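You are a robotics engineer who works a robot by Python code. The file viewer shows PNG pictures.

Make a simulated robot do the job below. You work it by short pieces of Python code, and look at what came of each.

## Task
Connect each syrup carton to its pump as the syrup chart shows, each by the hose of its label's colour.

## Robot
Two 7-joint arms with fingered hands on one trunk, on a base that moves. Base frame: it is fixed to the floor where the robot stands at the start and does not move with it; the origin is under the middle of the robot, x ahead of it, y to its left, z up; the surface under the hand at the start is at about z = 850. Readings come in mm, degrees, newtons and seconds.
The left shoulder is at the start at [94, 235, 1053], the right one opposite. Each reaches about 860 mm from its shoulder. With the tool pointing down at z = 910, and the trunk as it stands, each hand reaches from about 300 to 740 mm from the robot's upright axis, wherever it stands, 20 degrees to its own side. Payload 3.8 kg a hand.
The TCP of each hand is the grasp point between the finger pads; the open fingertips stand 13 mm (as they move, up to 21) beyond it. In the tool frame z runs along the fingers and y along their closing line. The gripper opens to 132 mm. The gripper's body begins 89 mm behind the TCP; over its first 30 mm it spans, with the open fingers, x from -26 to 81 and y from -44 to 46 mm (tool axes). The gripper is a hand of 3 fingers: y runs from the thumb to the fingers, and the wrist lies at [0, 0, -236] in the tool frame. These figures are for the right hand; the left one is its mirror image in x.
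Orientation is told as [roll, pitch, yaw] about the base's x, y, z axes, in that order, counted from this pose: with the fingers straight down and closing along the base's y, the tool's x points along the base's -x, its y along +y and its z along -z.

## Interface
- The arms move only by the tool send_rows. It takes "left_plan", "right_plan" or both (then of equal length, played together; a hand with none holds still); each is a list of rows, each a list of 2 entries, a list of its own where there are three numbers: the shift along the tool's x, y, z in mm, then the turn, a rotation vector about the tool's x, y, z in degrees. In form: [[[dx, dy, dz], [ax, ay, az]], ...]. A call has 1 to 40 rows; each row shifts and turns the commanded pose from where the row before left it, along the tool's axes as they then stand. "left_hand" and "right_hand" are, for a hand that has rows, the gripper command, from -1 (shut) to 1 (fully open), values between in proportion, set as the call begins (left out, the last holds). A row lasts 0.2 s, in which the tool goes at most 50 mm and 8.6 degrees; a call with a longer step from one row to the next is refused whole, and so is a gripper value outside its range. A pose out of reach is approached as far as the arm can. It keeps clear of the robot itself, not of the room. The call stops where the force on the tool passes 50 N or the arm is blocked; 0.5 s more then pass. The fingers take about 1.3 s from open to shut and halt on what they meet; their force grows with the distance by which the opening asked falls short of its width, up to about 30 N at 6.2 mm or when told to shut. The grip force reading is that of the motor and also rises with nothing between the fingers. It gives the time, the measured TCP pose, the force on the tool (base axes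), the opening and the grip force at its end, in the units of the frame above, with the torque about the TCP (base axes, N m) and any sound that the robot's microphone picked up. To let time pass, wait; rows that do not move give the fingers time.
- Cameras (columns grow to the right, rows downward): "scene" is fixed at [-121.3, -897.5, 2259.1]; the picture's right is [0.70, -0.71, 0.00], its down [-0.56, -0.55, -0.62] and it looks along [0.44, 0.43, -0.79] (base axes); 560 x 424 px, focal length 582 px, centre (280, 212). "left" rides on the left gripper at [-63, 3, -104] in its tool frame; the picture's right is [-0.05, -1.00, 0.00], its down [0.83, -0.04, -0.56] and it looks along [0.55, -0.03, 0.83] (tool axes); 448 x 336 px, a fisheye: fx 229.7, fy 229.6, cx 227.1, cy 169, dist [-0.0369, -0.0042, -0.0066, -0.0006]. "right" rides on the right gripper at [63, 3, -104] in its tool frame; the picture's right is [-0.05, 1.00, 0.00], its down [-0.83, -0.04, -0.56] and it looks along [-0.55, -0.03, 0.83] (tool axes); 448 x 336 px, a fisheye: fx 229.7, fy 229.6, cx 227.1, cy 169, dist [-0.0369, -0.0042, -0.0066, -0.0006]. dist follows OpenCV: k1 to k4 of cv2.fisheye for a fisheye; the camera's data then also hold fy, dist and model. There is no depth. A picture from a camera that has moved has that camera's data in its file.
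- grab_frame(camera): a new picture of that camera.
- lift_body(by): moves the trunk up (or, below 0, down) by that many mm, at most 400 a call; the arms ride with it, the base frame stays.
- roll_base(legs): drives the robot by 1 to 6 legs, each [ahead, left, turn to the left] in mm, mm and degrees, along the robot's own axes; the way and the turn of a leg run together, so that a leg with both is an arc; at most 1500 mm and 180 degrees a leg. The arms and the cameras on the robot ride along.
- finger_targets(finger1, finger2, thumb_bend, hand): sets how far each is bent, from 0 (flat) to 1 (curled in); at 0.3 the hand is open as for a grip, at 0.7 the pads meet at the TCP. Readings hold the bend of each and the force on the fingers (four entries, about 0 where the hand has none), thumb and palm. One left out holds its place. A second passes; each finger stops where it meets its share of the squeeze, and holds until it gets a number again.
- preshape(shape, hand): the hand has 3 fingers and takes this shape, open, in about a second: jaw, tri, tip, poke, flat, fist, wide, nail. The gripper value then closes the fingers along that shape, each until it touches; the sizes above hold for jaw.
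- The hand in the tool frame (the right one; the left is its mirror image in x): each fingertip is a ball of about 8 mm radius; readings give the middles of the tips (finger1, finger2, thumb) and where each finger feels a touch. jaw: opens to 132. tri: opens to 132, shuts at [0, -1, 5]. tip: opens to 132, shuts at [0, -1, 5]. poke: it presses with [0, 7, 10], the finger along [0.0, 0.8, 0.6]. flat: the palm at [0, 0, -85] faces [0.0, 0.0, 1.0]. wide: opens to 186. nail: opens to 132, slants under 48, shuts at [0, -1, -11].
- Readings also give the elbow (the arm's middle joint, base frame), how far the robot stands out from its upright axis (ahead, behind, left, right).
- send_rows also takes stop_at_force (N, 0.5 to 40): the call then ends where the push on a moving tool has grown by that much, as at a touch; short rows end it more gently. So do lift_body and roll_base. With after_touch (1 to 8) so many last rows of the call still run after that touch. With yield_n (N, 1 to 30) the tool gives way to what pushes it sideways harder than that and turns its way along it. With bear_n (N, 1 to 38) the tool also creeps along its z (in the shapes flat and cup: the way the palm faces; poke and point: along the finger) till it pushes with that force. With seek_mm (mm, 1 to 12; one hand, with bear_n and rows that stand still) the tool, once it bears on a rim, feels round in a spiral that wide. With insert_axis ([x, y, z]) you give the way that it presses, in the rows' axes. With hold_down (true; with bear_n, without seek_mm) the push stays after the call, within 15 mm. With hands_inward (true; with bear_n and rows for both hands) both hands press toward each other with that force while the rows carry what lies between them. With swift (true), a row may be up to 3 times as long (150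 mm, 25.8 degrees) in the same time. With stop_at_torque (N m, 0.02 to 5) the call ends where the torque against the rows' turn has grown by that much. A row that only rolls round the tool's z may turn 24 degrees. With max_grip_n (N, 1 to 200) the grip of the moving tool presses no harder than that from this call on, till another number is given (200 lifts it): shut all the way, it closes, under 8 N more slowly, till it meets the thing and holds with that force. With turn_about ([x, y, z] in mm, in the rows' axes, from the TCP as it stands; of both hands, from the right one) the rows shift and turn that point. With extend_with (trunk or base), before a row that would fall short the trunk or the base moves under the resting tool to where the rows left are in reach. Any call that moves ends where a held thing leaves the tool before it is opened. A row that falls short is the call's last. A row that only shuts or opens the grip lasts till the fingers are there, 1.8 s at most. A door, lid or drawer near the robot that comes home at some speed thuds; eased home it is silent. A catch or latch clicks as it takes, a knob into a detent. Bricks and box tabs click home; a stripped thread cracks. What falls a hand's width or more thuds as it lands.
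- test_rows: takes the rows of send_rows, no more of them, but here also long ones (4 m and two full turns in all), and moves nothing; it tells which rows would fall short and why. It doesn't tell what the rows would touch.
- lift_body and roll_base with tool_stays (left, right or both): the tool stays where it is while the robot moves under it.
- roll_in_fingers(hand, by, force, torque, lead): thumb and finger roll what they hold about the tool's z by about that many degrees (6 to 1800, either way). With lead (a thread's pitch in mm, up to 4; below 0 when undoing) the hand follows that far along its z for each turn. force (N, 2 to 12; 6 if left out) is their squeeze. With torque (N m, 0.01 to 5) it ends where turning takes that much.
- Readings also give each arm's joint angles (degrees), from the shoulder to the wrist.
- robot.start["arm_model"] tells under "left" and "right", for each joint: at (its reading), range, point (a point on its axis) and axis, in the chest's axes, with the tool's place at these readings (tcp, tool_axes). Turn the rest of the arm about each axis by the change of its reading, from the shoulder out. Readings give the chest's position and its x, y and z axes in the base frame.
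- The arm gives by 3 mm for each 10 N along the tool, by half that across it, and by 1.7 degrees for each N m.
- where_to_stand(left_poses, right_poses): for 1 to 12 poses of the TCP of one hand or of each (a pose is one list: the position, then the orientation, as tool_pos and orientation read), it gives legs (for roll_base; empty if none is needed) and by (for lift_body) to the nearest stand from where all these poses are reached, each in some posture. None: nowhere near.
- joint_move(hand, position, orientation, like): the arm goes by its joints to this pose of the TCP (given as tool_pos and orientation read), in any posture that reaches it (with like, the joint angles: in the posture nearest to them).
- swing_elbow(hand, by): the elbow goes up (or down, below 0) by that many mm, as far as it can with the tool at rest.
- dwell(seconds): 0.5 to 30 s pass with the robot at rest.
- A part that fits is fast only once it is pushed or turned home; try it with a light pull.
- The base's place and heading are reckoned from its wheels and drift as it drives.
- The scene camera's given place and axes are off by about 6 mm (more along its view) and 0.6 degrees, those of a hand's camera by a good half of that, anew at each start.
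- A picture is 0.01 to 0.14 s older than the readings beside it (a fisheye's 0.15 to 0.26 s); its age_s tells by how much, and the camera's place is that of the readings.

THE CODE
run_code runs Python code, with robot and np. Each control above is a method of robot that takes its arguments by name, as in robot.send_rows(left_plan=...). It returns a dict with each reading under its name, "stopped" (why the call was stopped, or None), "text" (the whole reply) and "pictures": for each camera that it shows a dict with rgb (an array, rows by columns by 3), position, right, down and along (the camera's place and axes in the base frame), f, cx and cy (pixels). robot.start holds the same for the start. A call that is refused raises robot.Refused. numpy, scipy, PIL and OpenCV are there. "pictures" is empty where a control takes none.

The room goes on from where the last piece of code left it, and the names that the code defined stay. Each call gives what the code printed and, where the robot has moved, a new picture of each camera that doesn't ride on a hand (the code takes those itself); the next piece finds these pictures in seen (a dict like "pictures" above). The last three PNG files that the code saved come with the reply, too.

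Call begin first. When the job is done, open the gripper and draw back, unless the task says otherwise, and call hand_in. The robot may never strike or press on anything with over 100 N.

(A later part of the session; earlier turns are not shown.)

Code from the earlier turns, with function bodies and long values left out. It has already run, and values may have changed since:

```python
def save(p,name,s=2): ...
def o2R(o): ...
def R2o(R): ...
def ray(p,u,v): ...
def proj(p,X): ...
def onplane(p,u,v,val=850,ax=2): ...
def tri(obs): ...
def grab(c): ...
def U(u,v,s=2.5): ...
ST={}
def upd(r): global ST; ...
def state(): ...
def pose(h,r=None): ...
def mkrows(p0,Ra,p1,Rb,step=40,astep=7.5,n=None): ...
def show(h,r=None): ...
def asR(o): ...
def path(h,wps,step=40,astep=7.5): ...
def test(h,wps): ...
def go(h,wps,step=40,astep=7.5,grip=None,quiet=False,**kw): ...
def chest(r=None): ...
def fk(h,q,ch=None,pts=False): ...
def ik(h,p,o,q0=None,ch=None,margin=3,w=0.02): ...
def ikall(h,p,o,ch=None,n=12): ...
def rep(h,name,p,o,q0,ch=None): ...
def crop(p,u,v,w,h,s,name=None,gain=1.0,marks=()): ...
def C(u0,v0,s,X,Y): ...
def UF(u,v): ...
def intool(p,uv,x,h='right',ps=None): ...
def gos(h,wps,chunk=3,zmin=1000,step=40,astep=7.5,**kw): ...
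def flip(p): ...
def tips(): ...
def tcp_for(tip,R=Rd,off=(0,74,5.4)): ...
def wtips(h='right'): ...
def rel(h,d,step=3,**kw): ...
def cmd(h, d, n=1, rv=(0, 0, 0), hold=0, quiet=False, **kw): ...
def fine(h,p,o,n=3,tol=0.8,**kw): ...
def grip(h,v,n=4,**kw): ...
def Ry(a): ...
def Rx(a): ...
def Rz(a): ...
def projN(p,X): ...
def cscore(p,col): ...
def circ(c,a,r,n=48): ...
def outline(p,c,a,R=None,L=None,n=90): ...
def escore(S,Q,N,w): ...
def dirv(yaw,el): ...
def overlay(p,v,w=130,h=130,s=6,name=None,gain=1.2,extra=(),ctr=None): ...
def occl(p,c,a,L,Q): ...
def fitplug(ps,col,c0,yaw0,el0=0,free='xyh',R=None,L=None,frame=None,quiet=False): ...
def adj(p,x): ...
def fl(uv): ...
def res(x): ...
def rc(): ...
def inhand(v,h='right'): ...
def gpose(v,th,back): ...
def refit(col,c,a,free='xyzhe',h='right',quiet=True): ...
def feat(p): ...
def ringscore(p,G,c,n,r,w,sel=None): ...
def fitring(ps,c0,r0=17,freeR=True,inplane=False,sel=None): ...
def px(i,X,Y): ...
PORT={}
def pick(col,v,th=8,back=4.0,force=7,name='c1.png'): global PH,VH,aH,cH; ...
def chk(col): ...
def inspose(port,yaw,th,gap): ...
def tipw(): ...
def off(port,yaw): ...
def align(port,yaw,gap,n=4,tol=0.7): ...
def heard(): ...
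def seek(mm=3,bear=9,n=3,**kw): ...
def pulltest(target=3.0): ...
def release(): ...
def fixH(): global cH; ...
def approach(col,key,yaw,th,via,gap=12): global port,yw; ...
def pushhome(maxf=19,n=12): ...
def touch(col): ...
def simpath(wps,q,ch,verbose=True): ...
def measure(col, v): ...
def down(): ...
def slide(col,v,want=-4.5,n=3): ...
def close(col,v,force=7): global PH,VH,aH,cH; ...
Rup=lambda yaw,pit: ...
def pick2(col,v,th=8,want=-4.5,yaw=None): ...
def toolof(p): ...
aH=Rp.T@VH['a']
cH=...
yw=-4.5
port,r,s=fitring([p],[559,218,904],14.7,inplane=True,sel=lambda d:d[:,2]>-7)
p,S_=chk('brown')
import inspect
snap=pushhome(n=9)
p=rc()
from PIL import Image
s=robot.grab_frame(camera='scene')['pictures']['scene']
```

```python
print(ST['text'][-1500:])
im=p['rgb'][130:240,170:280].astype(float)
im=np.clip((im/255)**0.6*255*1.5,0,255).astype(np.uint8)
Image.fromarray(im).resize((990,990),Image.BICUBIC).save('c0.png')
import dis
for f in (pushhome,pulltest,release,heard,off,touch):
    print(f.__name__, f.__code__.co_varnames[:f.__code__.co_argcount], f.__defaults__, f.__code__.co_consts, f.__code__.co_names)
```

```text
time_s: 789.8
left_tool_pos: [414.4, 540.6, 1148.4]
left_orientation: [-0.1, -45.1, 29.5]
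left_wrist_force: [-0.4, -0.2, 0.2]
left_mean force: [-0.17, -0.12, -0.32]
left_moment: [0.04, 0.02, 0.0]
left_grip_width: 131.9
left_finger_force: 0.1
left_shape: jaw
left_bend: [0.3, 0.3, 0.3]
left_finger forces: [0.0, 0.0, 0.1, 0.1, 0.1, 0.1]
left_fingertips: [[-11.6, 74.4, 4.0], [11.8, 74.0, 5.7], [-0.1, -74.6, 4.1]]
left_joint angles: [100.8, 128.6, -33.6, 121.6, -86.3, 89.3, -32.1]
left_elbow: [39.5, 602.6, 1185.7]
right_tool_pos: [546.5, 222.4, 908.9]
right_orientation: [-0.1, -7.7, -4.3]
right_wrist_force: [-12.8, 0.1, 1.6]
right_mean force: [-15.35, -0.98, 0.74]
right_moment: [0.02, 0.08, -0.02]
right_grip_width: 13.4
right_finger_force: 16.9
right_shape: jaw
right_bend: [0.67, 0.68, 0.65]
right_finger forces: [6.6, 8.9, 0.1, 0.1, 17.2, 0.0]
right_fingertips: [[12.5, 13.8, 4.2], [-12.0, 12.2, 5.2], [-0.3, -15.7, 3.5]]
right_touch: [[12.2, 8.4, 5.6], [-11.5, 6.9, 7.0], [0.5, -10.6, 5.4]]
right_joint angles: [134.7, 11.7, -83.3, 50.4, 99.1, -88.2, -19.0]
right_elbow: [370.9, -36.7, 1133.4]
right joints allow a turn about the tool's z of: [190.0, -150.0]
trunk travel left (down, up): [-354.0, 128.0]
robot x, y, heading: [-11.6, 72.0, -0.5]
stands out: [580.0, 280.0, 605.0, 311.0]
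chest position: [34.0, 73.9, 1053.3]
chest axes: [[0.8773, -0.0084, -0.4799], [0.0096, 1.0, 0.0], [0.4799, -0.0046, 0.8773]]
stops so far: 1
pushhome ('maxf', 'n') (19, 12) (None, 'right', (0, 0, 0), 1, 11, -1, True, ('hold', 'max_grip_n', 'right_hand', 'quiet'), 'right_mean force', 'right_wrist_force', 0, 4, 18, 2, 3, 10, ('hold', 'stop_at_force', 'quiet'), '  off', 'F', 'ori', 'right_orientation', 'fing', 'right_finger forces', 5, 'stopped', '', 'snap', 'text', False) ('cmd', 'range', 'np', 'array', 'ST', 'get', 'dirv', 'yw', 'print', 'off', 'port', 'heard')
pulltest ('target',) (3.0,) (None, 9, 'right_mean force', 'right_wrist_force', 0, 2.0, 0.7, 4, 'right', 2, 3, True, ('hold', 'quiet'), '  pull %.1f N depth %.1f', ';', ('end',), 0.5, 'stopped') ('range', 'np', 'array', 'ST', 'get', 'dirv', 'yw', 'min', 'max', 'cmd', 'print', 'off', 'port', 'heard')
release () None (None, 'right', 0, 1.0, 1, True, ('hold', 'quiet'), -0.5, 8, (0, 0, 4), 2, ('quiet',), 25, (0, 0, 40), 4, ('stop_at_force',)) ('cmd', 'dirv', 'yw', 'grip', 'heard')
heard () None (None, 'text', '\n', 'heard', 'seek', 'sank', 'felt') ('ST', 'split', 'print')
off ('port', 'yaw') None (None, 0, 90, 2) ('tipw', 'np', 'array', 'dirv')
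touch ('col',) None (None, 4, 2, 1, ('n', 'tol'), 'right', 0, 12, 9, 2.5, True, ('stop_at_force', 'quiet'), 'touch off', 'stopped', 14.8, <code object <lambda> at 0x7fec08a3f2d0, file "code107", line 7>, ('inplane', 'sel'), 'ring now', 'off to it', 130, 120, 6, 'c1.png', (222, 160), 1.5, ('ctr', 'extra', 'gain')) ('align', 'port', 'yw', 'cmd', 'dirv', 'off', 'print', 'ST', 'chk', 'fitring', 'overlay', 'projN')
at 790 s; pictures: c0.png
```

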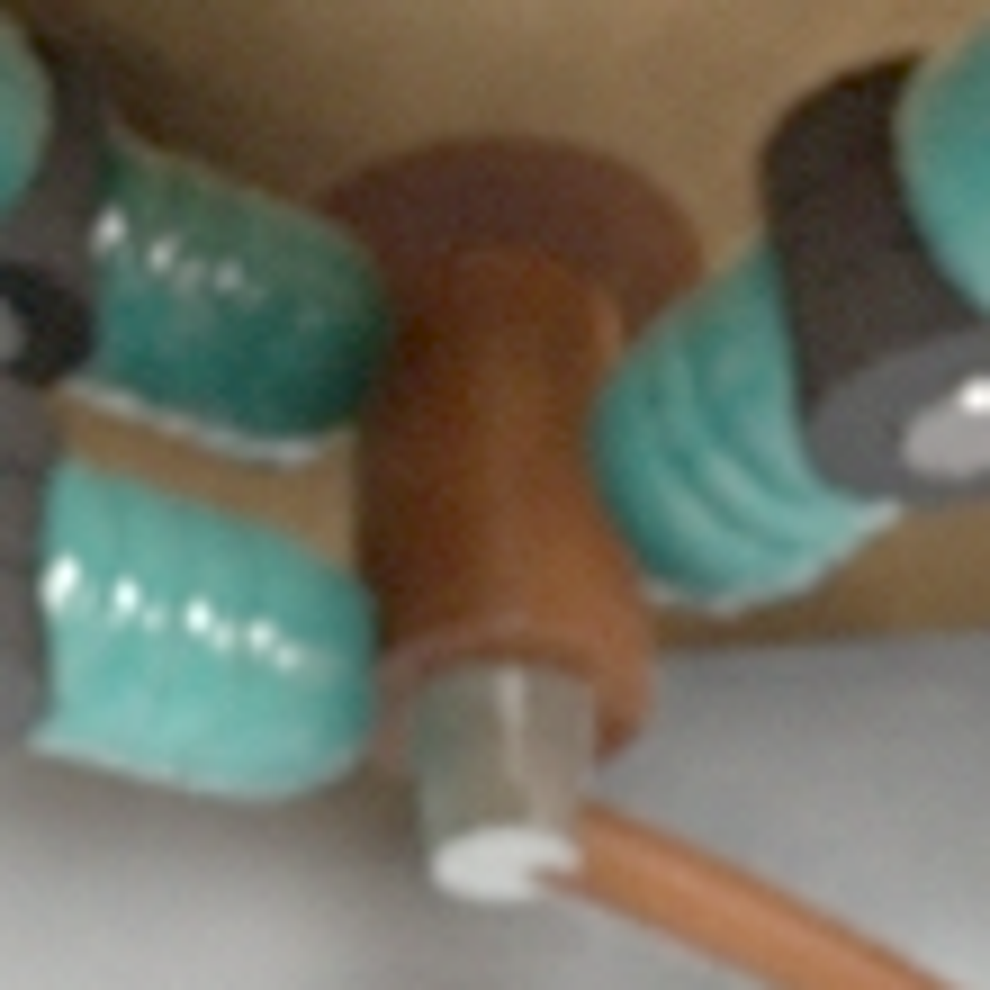

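```python
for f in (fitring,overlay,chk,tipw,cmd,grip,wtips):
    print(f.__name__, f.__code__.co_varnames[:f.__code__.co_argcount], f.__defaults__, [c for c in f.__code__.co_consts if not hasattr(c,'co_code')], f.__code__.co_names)
print('cH',cH,'aH',aH)
print('tip',tipw(), 'port',port)
print(wtips())
```

```text
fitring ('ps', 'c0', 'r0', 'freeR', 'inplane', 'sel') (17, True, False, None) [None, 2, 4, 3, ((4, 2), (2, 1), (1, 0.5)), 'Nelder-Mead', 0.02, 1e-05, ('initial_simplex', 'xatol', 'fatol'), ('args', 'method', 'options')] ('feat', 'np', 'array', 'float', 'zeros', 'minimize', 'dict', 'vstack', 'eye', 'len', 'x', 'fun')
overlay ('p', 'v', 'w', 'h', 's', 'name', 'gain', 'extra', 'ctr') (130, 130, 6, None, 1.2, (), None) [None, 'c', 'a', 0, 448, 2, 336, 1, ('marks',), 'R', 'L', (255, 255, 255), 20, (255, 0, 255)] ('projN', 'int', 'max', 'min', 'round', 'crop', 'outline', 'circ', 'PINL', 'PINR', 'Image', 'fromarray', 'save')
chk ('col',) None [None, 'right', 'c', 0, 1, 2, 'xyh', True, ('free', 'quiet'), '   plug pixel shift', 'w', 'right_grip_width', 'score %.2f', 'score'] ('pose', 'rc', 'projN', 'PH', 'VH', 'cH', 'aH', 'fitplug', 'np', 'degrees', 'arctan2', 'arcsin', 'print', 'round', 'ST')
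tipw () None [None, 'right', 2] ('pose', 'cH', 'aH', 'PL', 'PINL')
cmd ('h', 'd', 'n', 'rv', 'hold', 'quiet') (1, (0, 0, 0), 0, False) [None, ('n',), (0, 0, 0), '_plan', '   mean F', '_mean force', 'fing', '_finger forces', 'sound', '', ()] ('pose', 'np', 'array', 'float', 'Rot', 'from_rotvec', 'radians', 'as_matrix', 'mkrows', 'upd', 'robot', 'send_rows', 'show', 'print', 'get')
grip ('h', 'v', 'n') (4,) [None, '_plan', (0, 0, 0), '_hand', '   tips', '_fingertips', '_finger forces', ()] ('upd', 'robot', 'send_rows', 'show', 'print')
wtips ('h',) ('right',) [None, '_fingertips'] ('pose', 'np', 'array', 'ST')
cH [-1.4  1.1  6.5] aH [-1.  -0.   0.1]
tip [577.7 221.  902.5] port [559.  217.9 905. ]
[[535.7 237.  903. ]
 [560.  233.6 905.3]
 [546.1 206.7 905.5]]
at 790 s; pictures: none, as the robot has not moved
```

```python
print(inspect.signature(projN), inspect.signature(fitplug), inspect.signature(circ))
def meas(col,c0,name='c1.png',gain=1.8):
    p,v=chk(col)
    r=fitring([p],np.array(c0,float),14.8,freeR=False,sel=lambda d:d[:,2]>0)
    print('ring',r)
    return p,v,r
p0,v0,r0=meas('brown',[565,221,905])
cmd('right',-dirv(yw,0)*3.0 if False else -np.array([np.cos(np.radians(yw)),np.sin(np.radians(yw)),0])*3.0,n=2,hold=3)
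print(off(port,yw))
p1,v1,r1=meas('brown',[565,221,905])
def gam(p,u0,v0,w,h,s,name=None,g=0.6,k=1.5):
    im=p['rgb'][v0:v0+h,u0:u0+w].astype(float)
    im=np.clip((im/255)**g*255*k,0,255).astype(np.uint8)
    I=Image.fromarray(im).resize((w*s,h*s),Image.BICUBIC)
    if name: I.save(name)
    return I
gam(p1,170,130,110,110,9,'c0.png')
```

```text
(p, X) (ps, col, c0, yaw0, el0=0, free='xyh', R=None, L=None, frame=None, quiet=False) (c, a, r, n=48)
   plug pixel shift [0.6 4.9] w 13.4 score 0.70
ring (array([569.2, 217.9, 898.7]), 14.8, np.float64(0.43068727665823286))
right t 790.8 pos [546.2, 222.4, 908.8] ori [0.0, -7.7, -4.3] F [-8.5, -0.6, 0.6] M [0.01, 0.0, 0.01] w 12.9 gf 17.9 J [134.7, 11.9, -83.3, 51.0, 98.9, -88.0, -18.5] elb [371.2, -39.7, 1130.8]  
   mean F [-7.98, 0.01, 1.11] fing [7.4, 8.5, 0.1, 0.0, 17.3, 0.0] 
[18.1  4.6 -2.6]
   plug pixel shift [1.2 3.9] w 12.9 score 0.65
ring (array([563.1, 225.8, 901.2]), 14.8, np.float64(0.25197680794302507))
at 791 s; pictures: scene, c0.png
```

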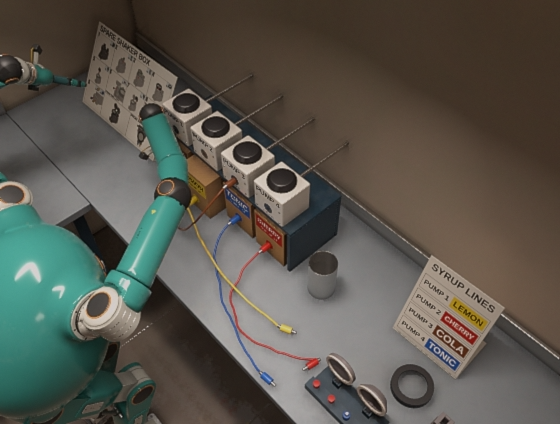

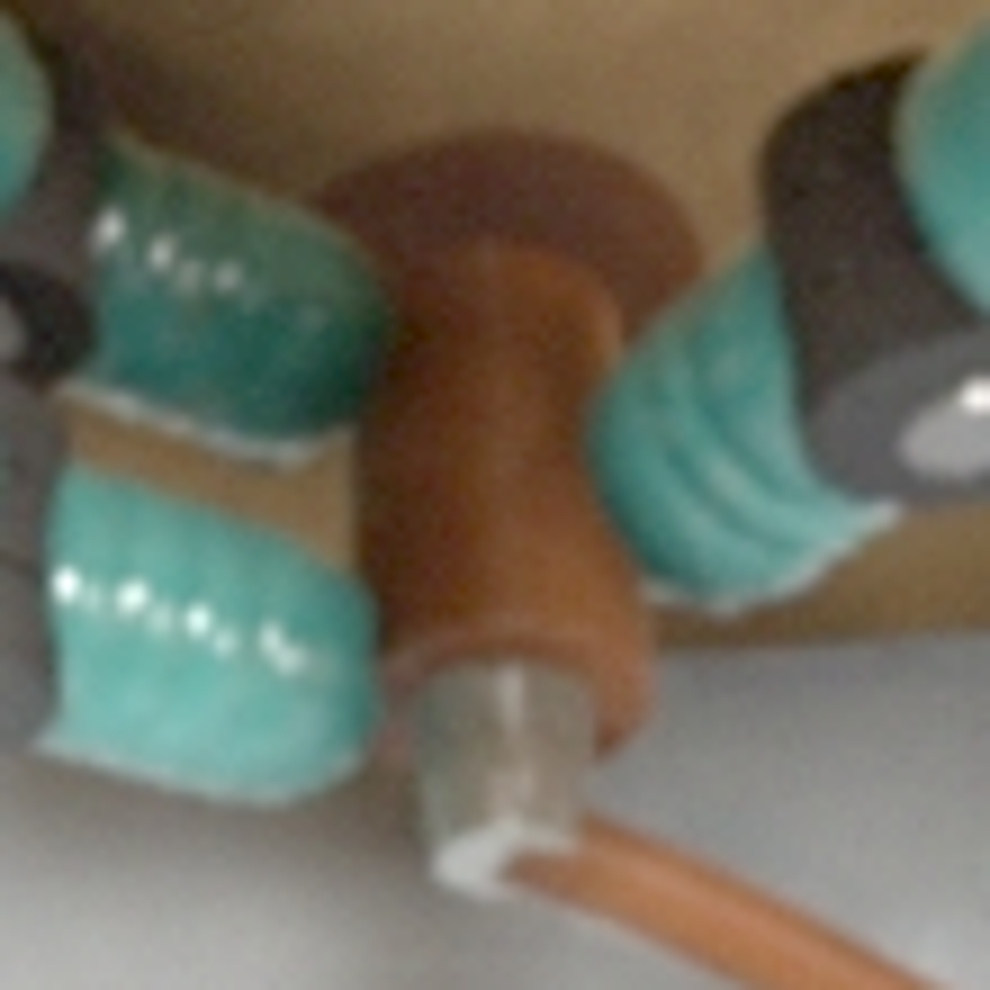

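```python
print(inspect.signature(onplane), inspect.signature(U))
import cv2
def rayN(p,u,v):
    K=np.array([[p['f'],0,p['cx']],[0,p['fy'],p['cy']],[0,0,1]])
    x=cv2.fisheye.undistortPoints(np.array([[[u,v]]],float),K,np.array(p['dist'],float))[0,0]
    d=p['right']*x[0]+p['down']*x[1]+p['along']
    return d/np.linalg.norm(d)
def atz(p,u,v,z):
    d=rayN(p,u,v); o=np.array(p['position'],float)
    return o+d*(z-o[2])/d[2]
def cp(x,y,u0=170,v0=130,s=9): return u0+x/s-0.5, v0+y/s-0.5
for zc in (903,905):
    print(zc,'ring top',atz(p1,*cp(505,128),zc+14.8),'ring right',atz(p1,*cp(703,270),zc+3),'plug front top',atz(p1,*cp(495,240),zc+8.55),'plug rear top',atz(p1,*cp(505,620),zc+8.55))
print(projN(p1,np.array([[561.5,221,911.5]])))
```

```text
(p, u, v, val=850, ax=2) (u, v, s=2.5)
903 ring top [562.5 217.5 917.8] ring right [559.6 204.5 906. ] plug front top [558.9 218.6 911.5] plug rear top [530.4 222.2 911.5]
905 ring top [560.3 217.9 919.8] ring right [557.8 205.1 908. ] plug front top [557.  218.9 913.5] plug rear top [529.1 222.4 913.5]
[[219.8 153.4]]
at 791 s; pictures: none, as the robot has not moved
```

```python
D=np.array([np.cos(np.radians(yw)),np.sin(np.radians(yw)),0])
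for i in range(7):
    cmd('right',-D*1.2,n=2,hold=3,quiet=True)
    F=np.array(ST['right_mean force'])
    print(off(port,yw),F,ST['right_finger forces']); heard()
    if F@D>2.5: break
p2,v2=chk('brown')
gam(p2,170,130,110,110,9,'c0.png')
```

```text
[18.   4.3 -2.6] [-5.6  1.1  1.1] [7.4, 9.3, 0.1, 0.0, 16.3, 0.0]
[16.7  2.2 -2.1] [-3.5  1.4  1.1] [7.3, 9.4, 0.1, 0.0, 15.8, 0.0]
[16.6  2.1 -1.9] [-2.6  1.4 -0.1] [7.3, 8.9, 0.0, 0.0, 15.0, 0.0]
[16.4  1.9 -2.3] [1.  1.8 1.4] [7.3, 10.4, 0.1, 0.1, 15.9, 0.0]
[17.   2.3 -0.9] [3.4 1.8 1.1] [7.0, 10.3, 0.1, 0.0, 15.7, 0.1]
   plug pixel shift [1.2 3.3] w 13.4 score 0.60
at 796 s; pictures: scene, c0.png
```

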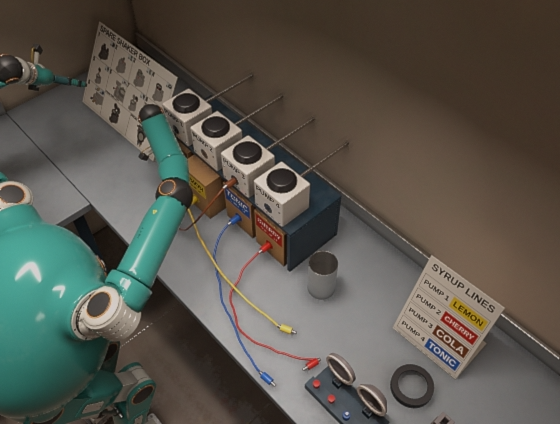

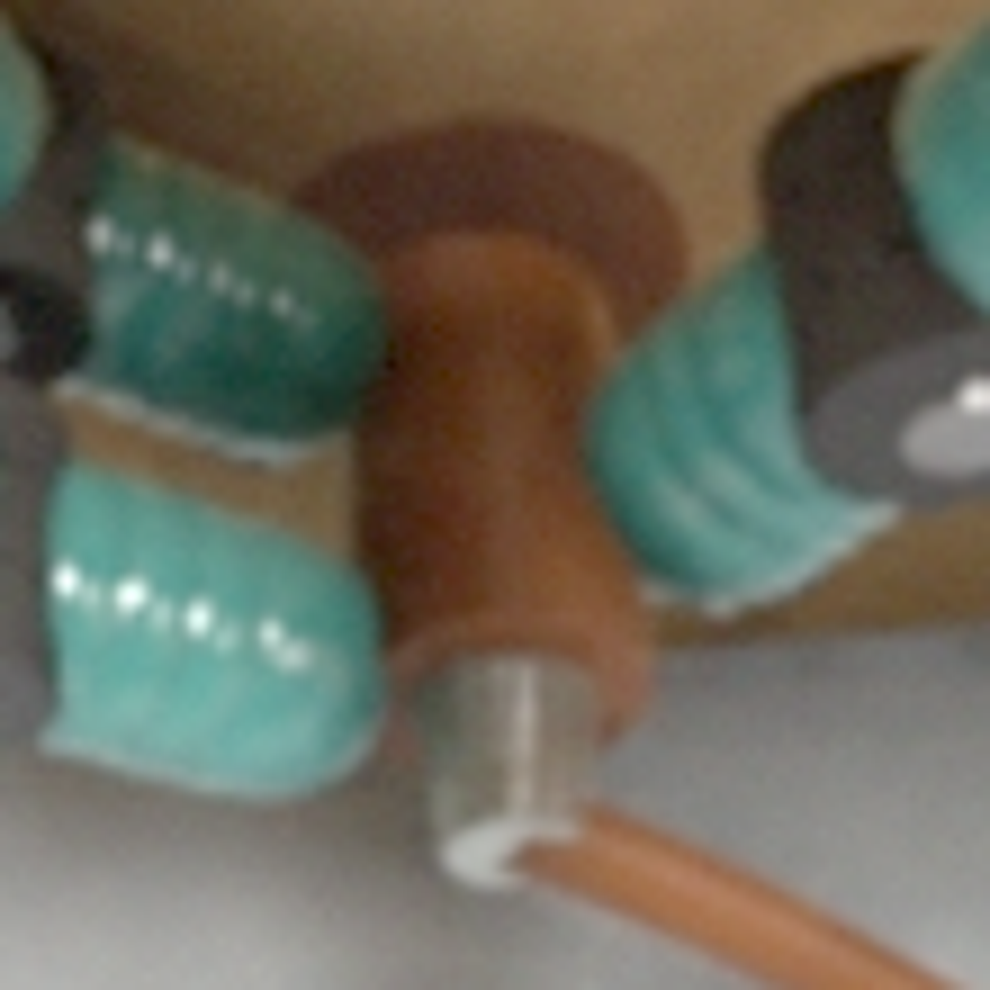

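```python
cmd('right',D*1.6,n=2,hold=3)
grip('right',-0.55,6); heard()
print(ST['right_tool_pos'],ST['right_wrist_force'])
cmd('right',-D*4.5,n=2,hold=3)
p3=rc()
gam(p3,160,120,130,130,8,'c0.png')
print(wtips())
```

```text
right t 797.4 pos [545.0, 220.5, 910.3] ori [-0.1, -8.1, -4.5] F [1.6, 1.5, 0.9] M [-0.01, -0.09, 0.03] w 13.4 gf 18.0 J [134.7, 12.4, -83.3, 52.4, 98.5, -87.9, -17.5] elb [371.9, -42.3, 1132.6]  
   mean F [1.71, 0.99, 1.23] fing [7.0, 9.7, 0.0, 0.0, 16.1, 0.1] 
right t 799.6 pos [544.8, 220.4, 910.3] ori [-0.1, -8.1, -4.6] F [0.3, -0.8, 0.2] M [-0.02, -0.01, 0.01] w 29.1 gf 0.1 J [134.7, 12.4, -83.2, 52.3, 98.6, -87.9, -17.5] elb [371.9, -42.3, 1132.6]  
   tips [[11.9, 22.2, 4.7], [-11.5, 23.4, 4.5], [-0.1, -22.8, 3.4]] [0.0, 0.1, 0.0, 0.0, 0.0, 0.0]
[544.8, 220.4, 910.3] [0.3, -0.8, 0.2]
right t 800.7 pos [540.1, 222.2, 909.2] ori [-0.1, -8.1, -4.6] F [0.7, 0.1, 0.0] M [0.02, -0.02, 0.0] w 29.1 gf 0.1 J [134.7, 12.8, -83.1, 53.9, 98.5, -87.9, -16.3] elb [375.2, -43.0, 1133.6]  
   mean F [0.09, -0.07, -0.29] fing [0.0, 0.0, 0.1, 0.1, 0.0, 0.1] 
[[530.8 245.2 902.8]
 [554.  244.6 906.3]
 [538.8 199.4 905.9]]
at 801 s; pictures: scene, c0.png
```

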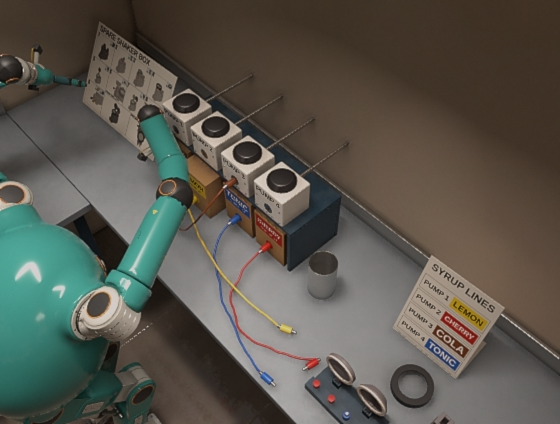

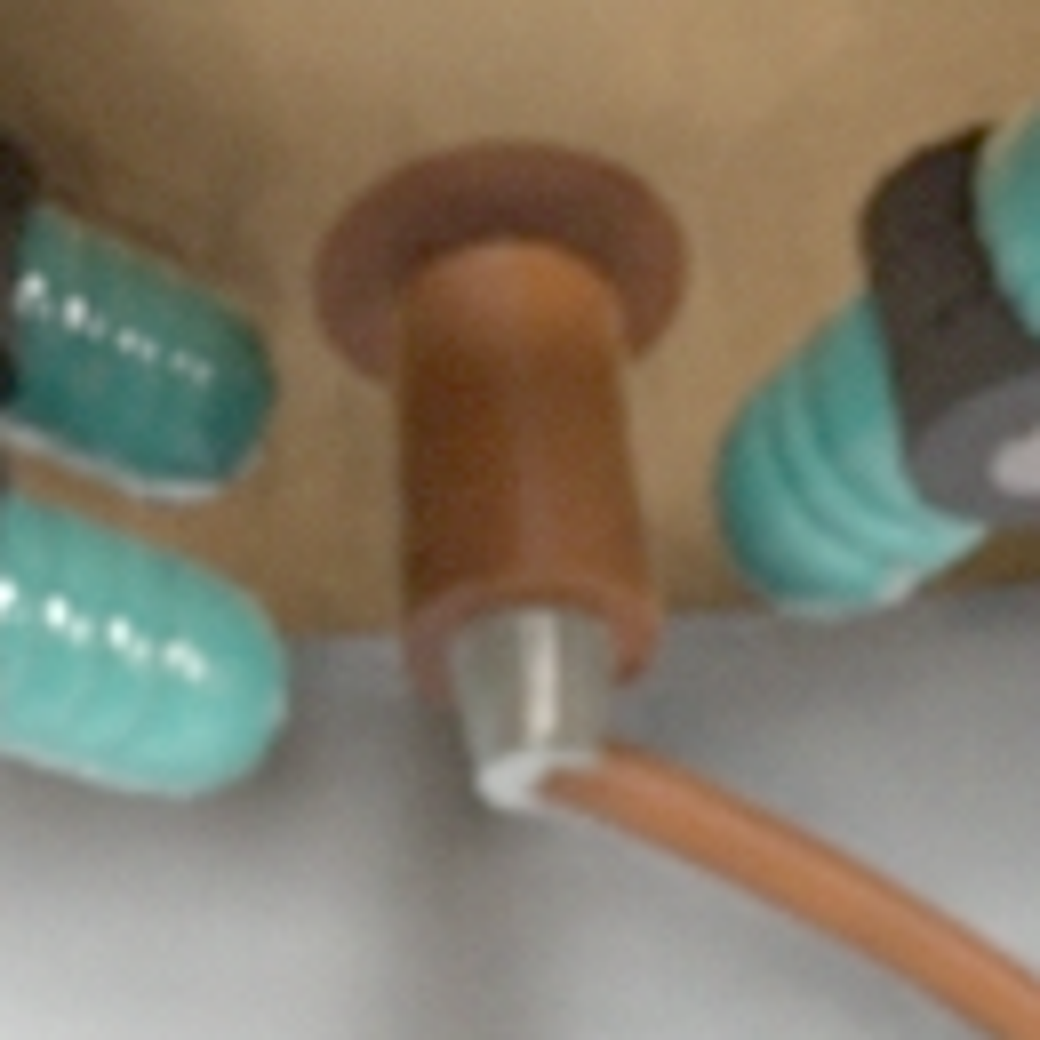

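```python
r=fitring([p3],np.array([561,218,905.]),14.8,freeR=False,sel=lambda d:d[:,2]>-7); print(r)
def cp8(x,y): return cp(x,y,160,120,8)
print('ring top',atz(p3,*cp8(510,140),905+14.8),'L',atz(p3,*cp8(313,275),905),'R',atz(p3,*cp8(690,268),905),'plug front top',atz(p3,*cp8(510,238),905+8.55),'rear top',atz(p3,*cp8(535,578),905+8.55))
cmd('right',[0,-1.5,0],n=1,hold=2)
cmd('right',(0,0,0),n=1,hold=9,max_grip_n=7,right_hand=-1)
print(ST['right_grip_width'],ST['right_touch'],ST['right_mean force'])
p4=rc(); gam(p4,160,120,130,130,8,'c0.png')
```

```text
(array([563. , 219.2, 902.7]), 14.8, np.float64(0.6595246190654078))
ring top [560.6 218.8 919.8] L [564.  233.7 905. ] R [560.7 204.7 905. ] plug front top [557.1 219.3 913.5] rear top [527.3 222.1 913.5]
right t 801.4 pos [539.6, 220.4, 908.8] ori [0.0, -8.1, -4.6] F [0.8, 0.9, -0.8] M [0.02, -0.01, -0.02] w 29.1 gf 0.0 J [134.7, 13.1, -83.1, 54.3, 98.5, -87.9, -16.2] elb [374.0, -46.4, 1136.5]  
   mean F [0.27, -0.21, 0.01] fing [0.1, 0.1, 0.0, 0.0, 0.0, 0.1] 
right t 804.4 pos [539.6, 220.4, 908.8] ori [0.0, -8.1, -4.5] F [-0.1, 0.1, 0.3] M [0.04, 0.04, 0.03] w 12.3 gf 6.6 J [134.7, 13.1, -83.1, 54.4, 98.5, -87.8, -16.2] elb [374.0, -46.4, 1136.5]  
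   mean F [0.02, 0.29, 0.06] fing [2.4, 4.0, 0.0, 0.0, 5.8, 0.0] 
12.3 [[9.1, 7.6, 6.2], [-11.5, 7.8, 6.5], [0.5, -8.4, 4.8]] [0.02, 0.29, 0.06]
at 804 s; pictures: scene, c0.png
```

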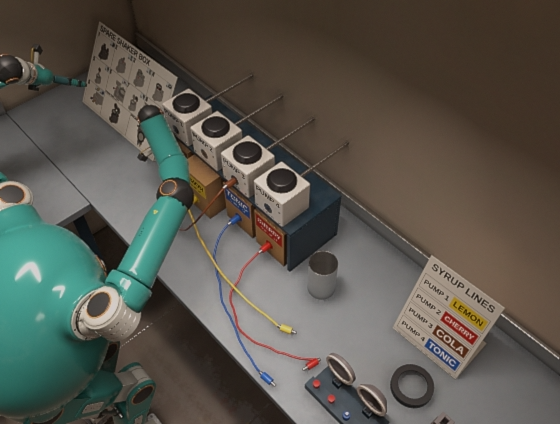

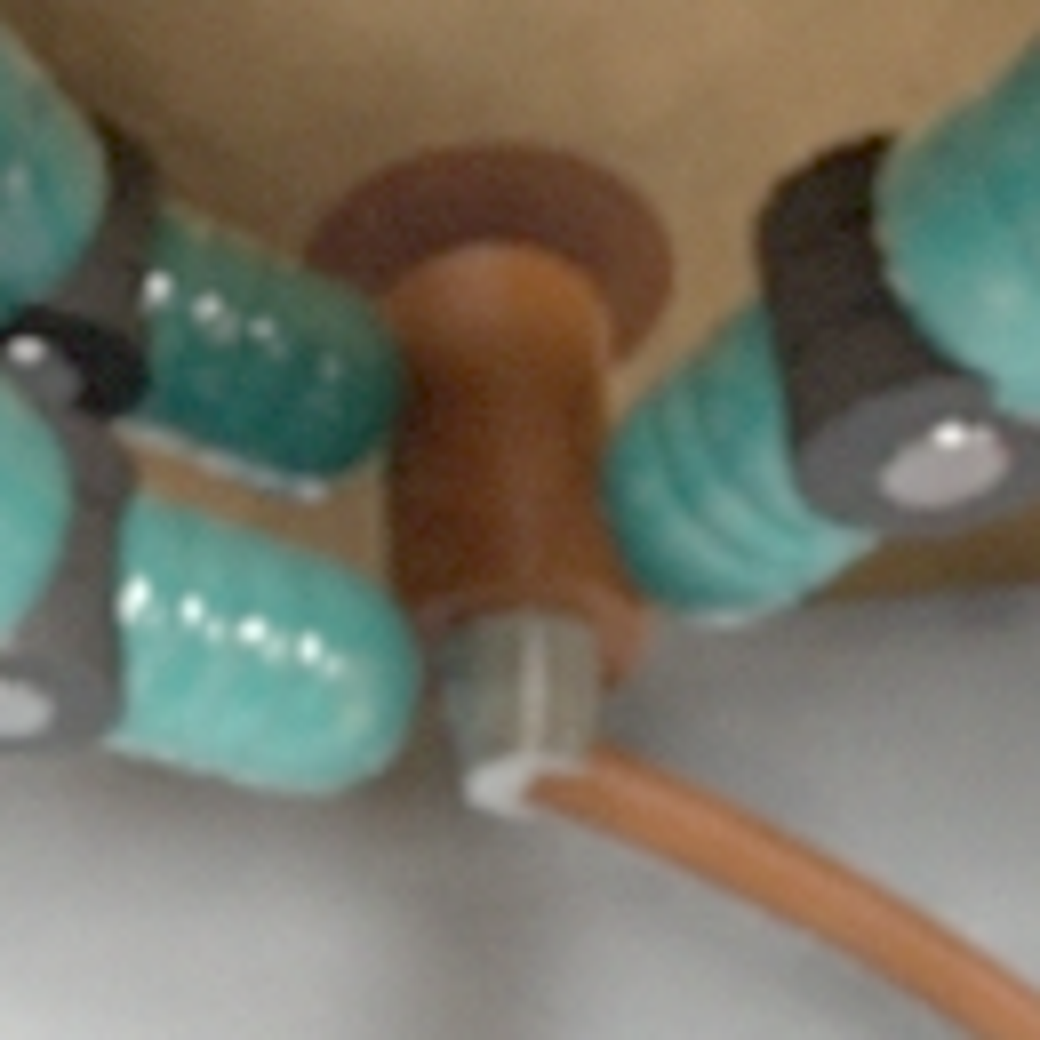

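```python
snap=pushhome(maxf=18,n=8)
print(snap, ST['right_tool_pos'])
p5=rc(); gam(p5,160,120,130,130,8,'c0.png')
```

```text
off [12.1  2.  -2.2] F [-5.3  1.4  0.6] ori [0.0, -7.9, -4.4] fing [5.0, 5.9, 0.0, 0.0, 9.4] 
  off [13.1  2.  -2.2] F [-6.5  1.   0.6] ori [-0.1, -7.9, -4.2] fing [8.2, 7.7, 0.1, 0.0, 15.2] 
  off [12.2  2.5 -1.8] F [-11.4   0.3   0.2] ori [-0.1, -7.6, -4.5] fing [8.8, 6.8, 0.1, 0.0, 16.0] 
  off [16.2  1.7 -2.9] F [-9.4  0.2  1.1] ori [0.0, -7.7, -4.4] fing [8.2, 7.8, 0.0, 0.0, 16.7] 
['heard: snap']
True [544.1, 219.7, 908.5]
at 811 s; pictures: scene, c0.png
```

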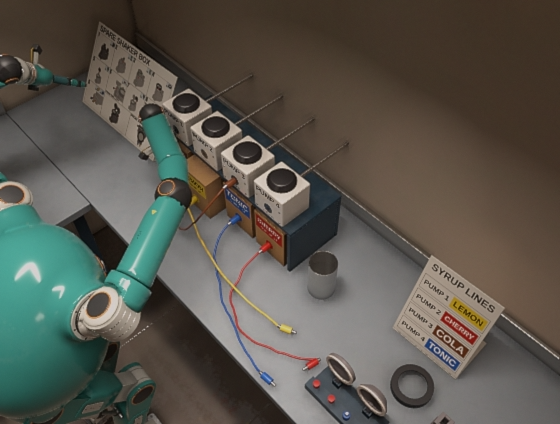

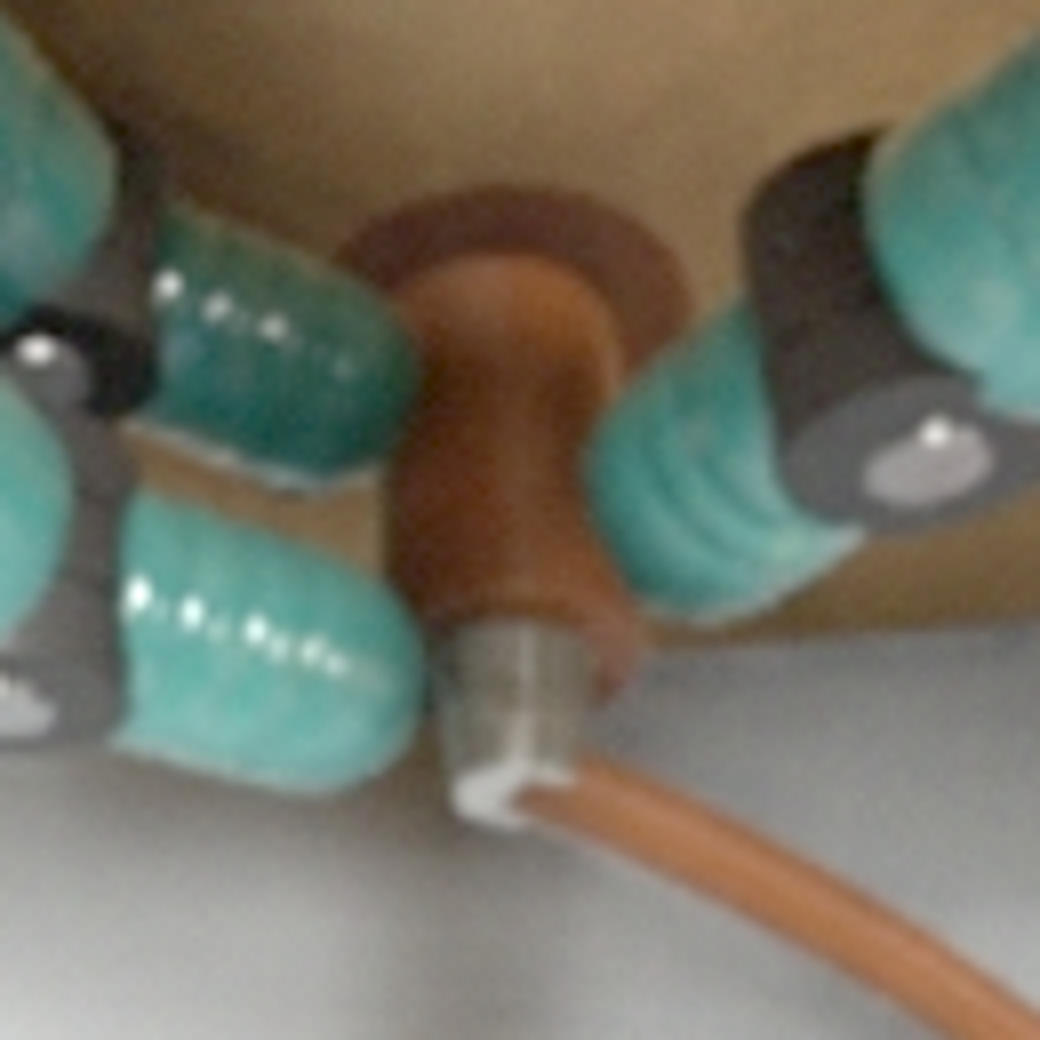

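```python
cmd('right',D*1.5,n=1,hold=3); heard()
pulltest()
release()
p6=rc(); Image.fromarray(np.clip((p6['rgb']/255.)**0.7*255*1.3,0,255).astype(np.uint8)).resize((1120,840),Image.LANCZOS).save('c0.png')
```

```text
right t 811.4 pos [543.6, 219.2, 907.1] ori [-0.1, -7.7, -4.3] F [-11.1, 0.1, 2.1] M [0.0, 0.03, -0.02] w 12.1 gf 18.2 J [134.5, 12.0, -82.8, 51.1, 98.6, -88.4, -18.6] elb [373.0, -40.7, 1132.6]  
   mean F [-10.59, 0.13, 1.25] fing [8.3, 8.0, 0.1, 0.0, 16.7, 0.0] 
  pull -7.2 N depth 15.6;  pull -4.9 N depth 15.4;  pull -1.6 N depth 18.1;  pull 1.3 N depth 17.8;  pull 1.8 N depth 17.7;  pull 4.0 N depth 14.9;
right t 820.3 pos [543.0, 218.1, 909.2] ori [-0.1, -8.1, -4.6] F [-0.6, -0.1, -0.1] M [-0.03, 0.02, 0.02] w 33.6 gf 0.2 J [134.5, 12.9, -82.7, 53.5, 98.1, -88.2, -16.8] elb [375.6, -45.7, 1134.4]  
   tips [[10.9, 24.1, 5.5], [-12.3, 24.8, 5.7], [0.1, -25.3, 4.1]] [0.1, 0.1, 0.0, 0.0, 0.0, 0.0]
right t 823.4 pos [510.2, 221.8, 951.7] ori [0.0, -8.1, -4.6] F [0.2, 0.3, 0.6] M [0.02, 0.01, 0.0] w 33.6 gf 0.1 J [138.8, 15.8, -81.0, 60.3, 101.1, -91.1, -11.7] elb [367.2, -52.3, 1162.8]  
   mean F None fing [0.1, 0.1, 0.0, 0.0, 0.0, 0.0]
at 823 s; pictures: scene, c0.png
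```

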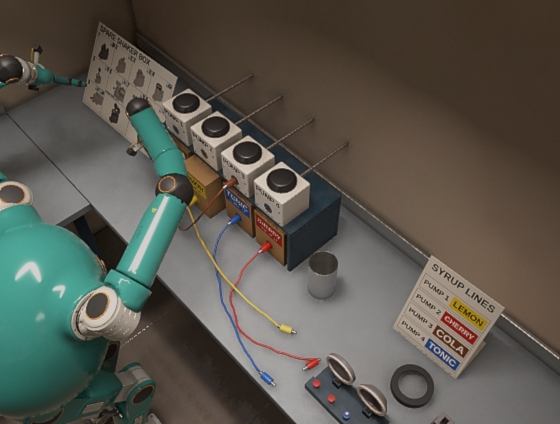

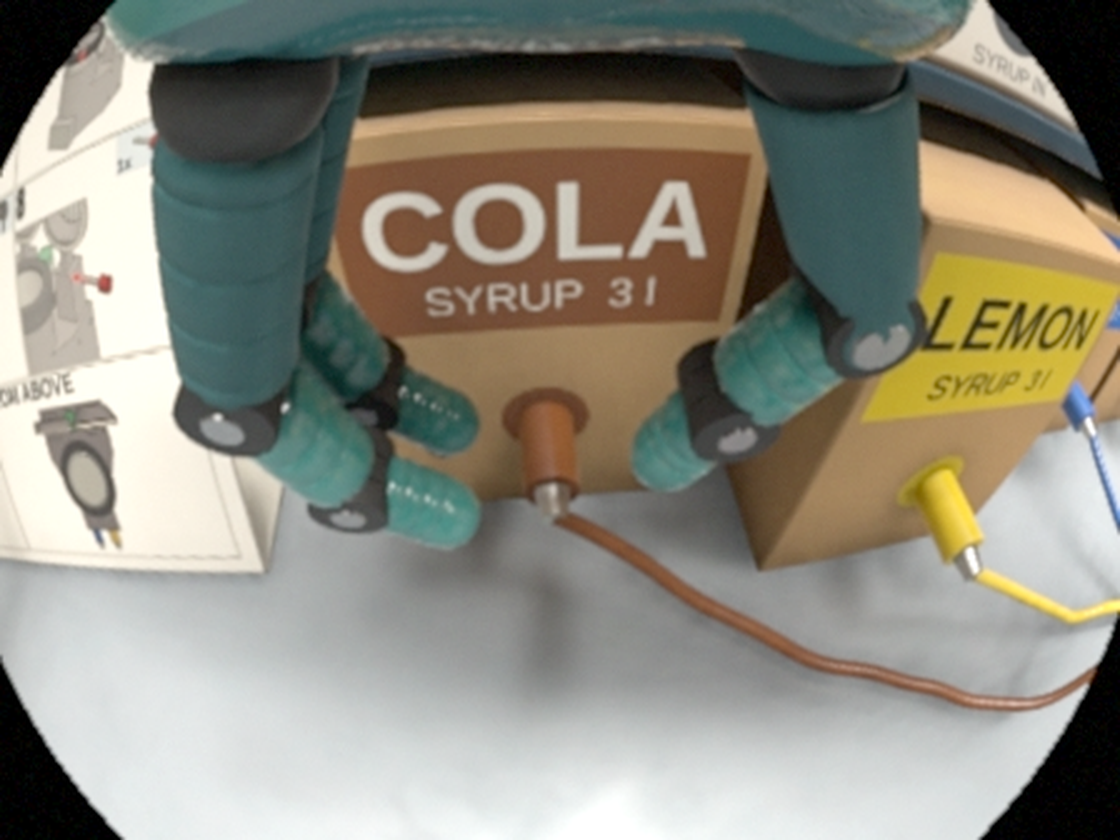

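```python
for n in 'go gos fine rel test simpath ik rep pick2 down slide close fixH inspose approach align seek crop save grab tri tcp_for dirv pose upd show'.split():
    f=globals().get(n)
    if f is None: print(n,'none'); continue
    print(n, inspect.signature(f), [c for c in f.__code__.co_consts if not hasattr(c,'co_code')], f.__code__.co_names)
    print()
print(PORT)
```

```text
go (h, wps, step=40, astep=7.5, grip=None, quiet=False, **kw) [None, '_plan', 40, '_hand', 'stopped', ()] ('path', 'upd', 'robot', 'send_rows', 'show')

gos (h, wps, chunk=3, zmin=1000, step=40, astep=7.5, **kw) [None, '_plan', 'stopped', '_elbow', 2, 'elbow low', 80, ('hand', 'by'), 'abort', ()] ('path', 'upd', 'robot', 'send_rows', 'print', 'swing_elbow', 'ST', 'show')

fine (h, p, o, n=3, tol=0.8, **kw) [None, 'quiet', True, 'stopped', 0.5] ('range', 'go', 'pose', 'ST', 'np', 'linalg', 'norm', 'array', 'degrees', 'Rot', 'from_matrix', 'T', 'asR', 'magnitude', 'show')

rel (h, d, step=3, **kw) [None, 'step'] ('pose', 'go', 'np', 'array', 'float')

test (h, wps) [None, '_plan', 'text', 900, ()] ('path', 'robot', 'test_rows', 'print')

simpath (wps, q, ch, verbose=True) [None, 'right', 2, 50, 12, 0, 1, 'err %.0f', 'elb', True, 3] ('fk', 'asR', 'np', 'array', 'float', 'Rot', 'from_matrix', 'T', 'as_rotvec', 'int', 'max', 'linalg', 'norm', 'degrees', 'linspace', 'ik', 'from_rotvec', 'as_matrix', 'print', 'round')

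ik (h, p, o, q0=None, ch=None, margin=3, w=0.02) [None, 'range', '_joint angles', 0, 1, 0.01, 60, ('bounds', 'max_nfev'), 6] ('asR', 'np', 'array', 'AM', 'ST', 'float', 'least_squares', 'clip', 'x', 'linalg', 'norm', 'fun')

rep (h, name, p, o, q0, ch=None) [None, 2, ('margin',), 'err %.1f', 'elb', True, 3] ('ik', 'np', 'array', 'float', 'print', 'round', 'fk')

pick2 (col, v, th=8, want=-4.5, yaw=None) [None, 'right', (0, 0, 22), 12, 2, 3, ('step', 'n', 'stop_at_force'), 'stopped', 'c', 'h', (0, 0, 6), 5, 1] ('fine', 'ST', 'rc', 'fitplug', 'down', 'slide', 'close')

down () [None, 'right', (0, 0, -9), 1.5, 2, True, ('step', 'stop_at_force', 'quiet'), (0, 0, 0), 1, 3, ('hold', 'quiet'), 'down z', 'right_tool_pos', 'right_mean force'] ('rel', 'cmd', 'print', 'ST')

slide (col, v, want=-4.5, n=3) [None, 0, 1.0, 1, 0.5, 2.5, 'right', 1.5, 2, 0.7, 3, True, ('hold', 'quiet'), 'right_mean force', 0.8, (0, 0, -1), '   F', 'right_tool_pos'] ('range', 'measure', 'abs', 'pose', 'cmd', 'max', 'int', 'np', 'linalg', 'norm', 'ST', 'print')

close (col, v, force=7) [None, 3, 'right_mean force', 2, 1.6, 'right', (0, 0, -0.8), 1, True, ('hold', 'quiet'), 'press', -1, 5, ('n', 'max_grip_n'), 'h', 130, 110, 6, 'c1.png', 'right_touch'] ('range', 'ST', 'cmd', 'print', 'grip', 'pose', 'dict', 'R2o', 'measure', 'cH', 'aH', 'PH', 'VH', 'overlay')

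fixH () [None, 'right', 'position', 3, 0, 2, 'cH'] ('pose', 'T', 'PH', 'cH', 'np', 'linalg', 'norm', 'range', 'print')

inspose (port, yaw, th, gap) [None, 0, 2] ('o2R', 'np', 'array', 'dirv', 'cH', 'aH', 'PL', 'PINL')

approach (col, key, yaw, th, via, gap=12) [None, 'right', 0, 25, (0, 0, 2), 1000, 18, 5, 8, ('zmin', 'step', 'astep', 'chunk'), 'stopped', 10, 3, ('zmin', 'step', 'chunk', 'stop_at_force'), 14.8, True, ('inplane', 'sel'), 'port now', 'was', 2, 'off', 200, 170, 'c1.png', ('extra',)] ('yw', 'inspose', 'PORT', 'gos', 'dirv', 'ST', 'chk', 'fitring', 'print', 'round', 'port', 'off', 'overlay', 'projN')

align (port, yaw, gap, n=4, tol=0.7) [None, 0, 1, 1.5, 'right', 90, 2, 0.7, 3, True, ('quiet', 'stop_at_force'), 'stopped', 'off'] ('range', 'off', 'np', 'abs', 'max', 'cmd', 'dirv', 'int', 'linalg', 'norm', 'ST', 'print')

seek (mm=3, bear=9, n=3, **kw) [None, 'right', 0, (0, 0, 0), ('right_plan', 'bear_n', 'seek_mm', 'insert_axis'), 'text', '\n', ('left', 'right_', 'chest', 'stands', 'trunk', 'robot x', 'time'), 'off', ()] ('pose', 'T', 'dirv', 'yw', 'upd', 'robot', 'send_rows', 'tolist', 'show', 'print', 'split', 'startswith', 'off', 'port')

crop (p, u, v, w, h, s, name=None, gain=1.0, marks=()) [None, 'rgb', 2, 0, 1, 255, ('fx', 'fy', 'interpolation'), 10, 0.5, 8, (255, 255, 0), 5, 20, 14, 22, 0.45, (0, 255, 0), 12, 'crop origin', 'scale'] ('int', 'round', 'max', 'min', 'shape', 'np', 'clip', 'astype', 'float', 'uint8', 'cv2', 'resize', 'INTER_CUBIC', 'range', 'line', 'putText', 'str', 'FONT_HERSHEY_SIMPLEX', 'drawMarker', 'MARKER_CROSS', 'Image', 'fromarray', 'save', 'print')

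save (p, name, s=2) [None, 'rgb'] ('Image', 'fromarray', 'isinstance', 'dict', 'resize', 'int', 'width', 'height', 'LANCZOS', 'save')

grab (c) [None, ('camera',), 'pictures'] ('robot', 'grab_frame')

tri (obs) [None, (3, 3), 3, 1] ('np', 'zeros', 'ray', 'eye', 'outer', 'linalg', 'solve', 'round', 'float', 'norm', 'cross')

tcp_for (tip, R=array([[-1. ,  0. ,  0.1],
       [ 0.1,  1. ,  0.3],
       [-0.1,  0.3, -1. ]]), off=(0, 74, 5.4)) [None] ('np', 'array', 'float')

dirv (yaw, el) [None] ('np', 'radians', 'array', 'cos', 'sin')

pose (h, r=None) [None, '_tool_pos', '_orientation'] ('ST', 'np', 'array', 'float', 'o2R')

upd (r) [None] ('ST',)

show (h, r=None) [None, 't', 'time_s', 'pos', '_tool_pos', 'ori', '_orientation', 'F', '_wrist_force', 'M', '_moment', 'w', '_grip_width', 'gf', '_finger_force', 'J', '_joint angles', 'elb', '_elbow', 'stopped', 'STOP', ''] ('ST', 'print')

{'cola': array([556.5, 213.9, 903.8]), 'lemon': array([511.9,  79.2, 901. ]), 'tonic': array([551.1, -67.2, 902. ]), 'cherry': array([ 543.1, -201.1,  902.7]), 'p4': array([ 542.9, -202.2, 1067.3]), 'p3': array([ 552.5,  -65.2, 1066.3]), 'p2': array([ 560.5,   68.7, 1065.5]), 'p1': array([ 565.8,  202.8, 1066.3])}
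at 823 s; pictures: none, as the robot has not moved
```

```python
o=[0,-8,-4.5]
wps=[([470,222,1020],o),([420,180,1110],o),([400,0,1130],o),([400,-130,1130],o)]
test('right',wps)
gos('right',wps,zmin=1000,step=30,chunk=4)
print(ST['robot x, y, heading'],ST['left_elbow'],ST['stands out'])
```

```text
every row is in reach
right fingertips at the last pose, as now bent (base frame): [[390.0, -105.0, 1124.0], [414.0, -106.0, 1126.0], [398.0, -155.0, 1127.0]]
right t 829.4 pos [399.2, -129.4, 1129.8] ori [0.0, -8.2, -4.6] F [0.1, -0.3, -0.6] M [0.0, 0.01, 0.02] w 33.6 gf 0.0 J [145.2, 78.1, -66.1, 107.5, 121.0, -112.4, -16.4] elb [265.5, -371.7, 1222.5]  
[-11.7, 71.9, -0.5] [39.6, 600.3, 1188.5] [477.0, 280.0, 605.0, 512.0]
at 829 s; pictures: scene
```

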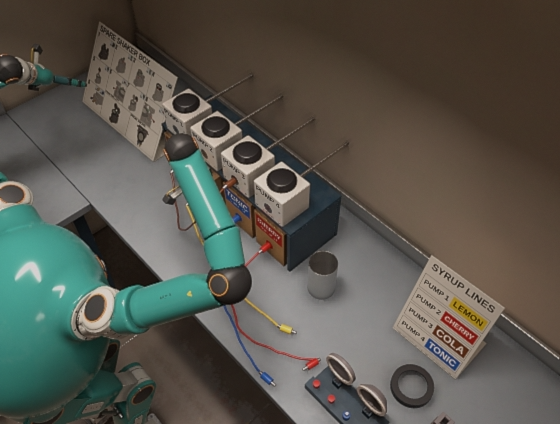

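```python
r=robot.roll_base(legs=[[-45,0,0],[0,-290,0]]); upd(r); show('right'); print(r['stopped'],ST['robot x, y, heading'],ST['left_tool_pos'])
p=rc(); save(p,'c0.png',2.5)
s=grab('scene'); crop(s,280,330,200,180,5,'c1.png')
```

```text
right t 833.2 pos [349.6, -421.8, 1130.8] ori [0.0, -7.9, -4.7] F [0.1, 0.6, -0.3] M [-0.01, -0.01, 0.0] w 33.6 gf 0.1 J [145.3, 77.9, -66.1, 107.3, 121.2, -112.6, -16.3] elb [218.5, -663.1, 1224.1]  
None [-55.3, -220.0, -0.6] [368.8, 247.0, 1149.6]
crop origin 180 240 scale 5
at 833 s; pictures: scene, c0.png, c1.png
```

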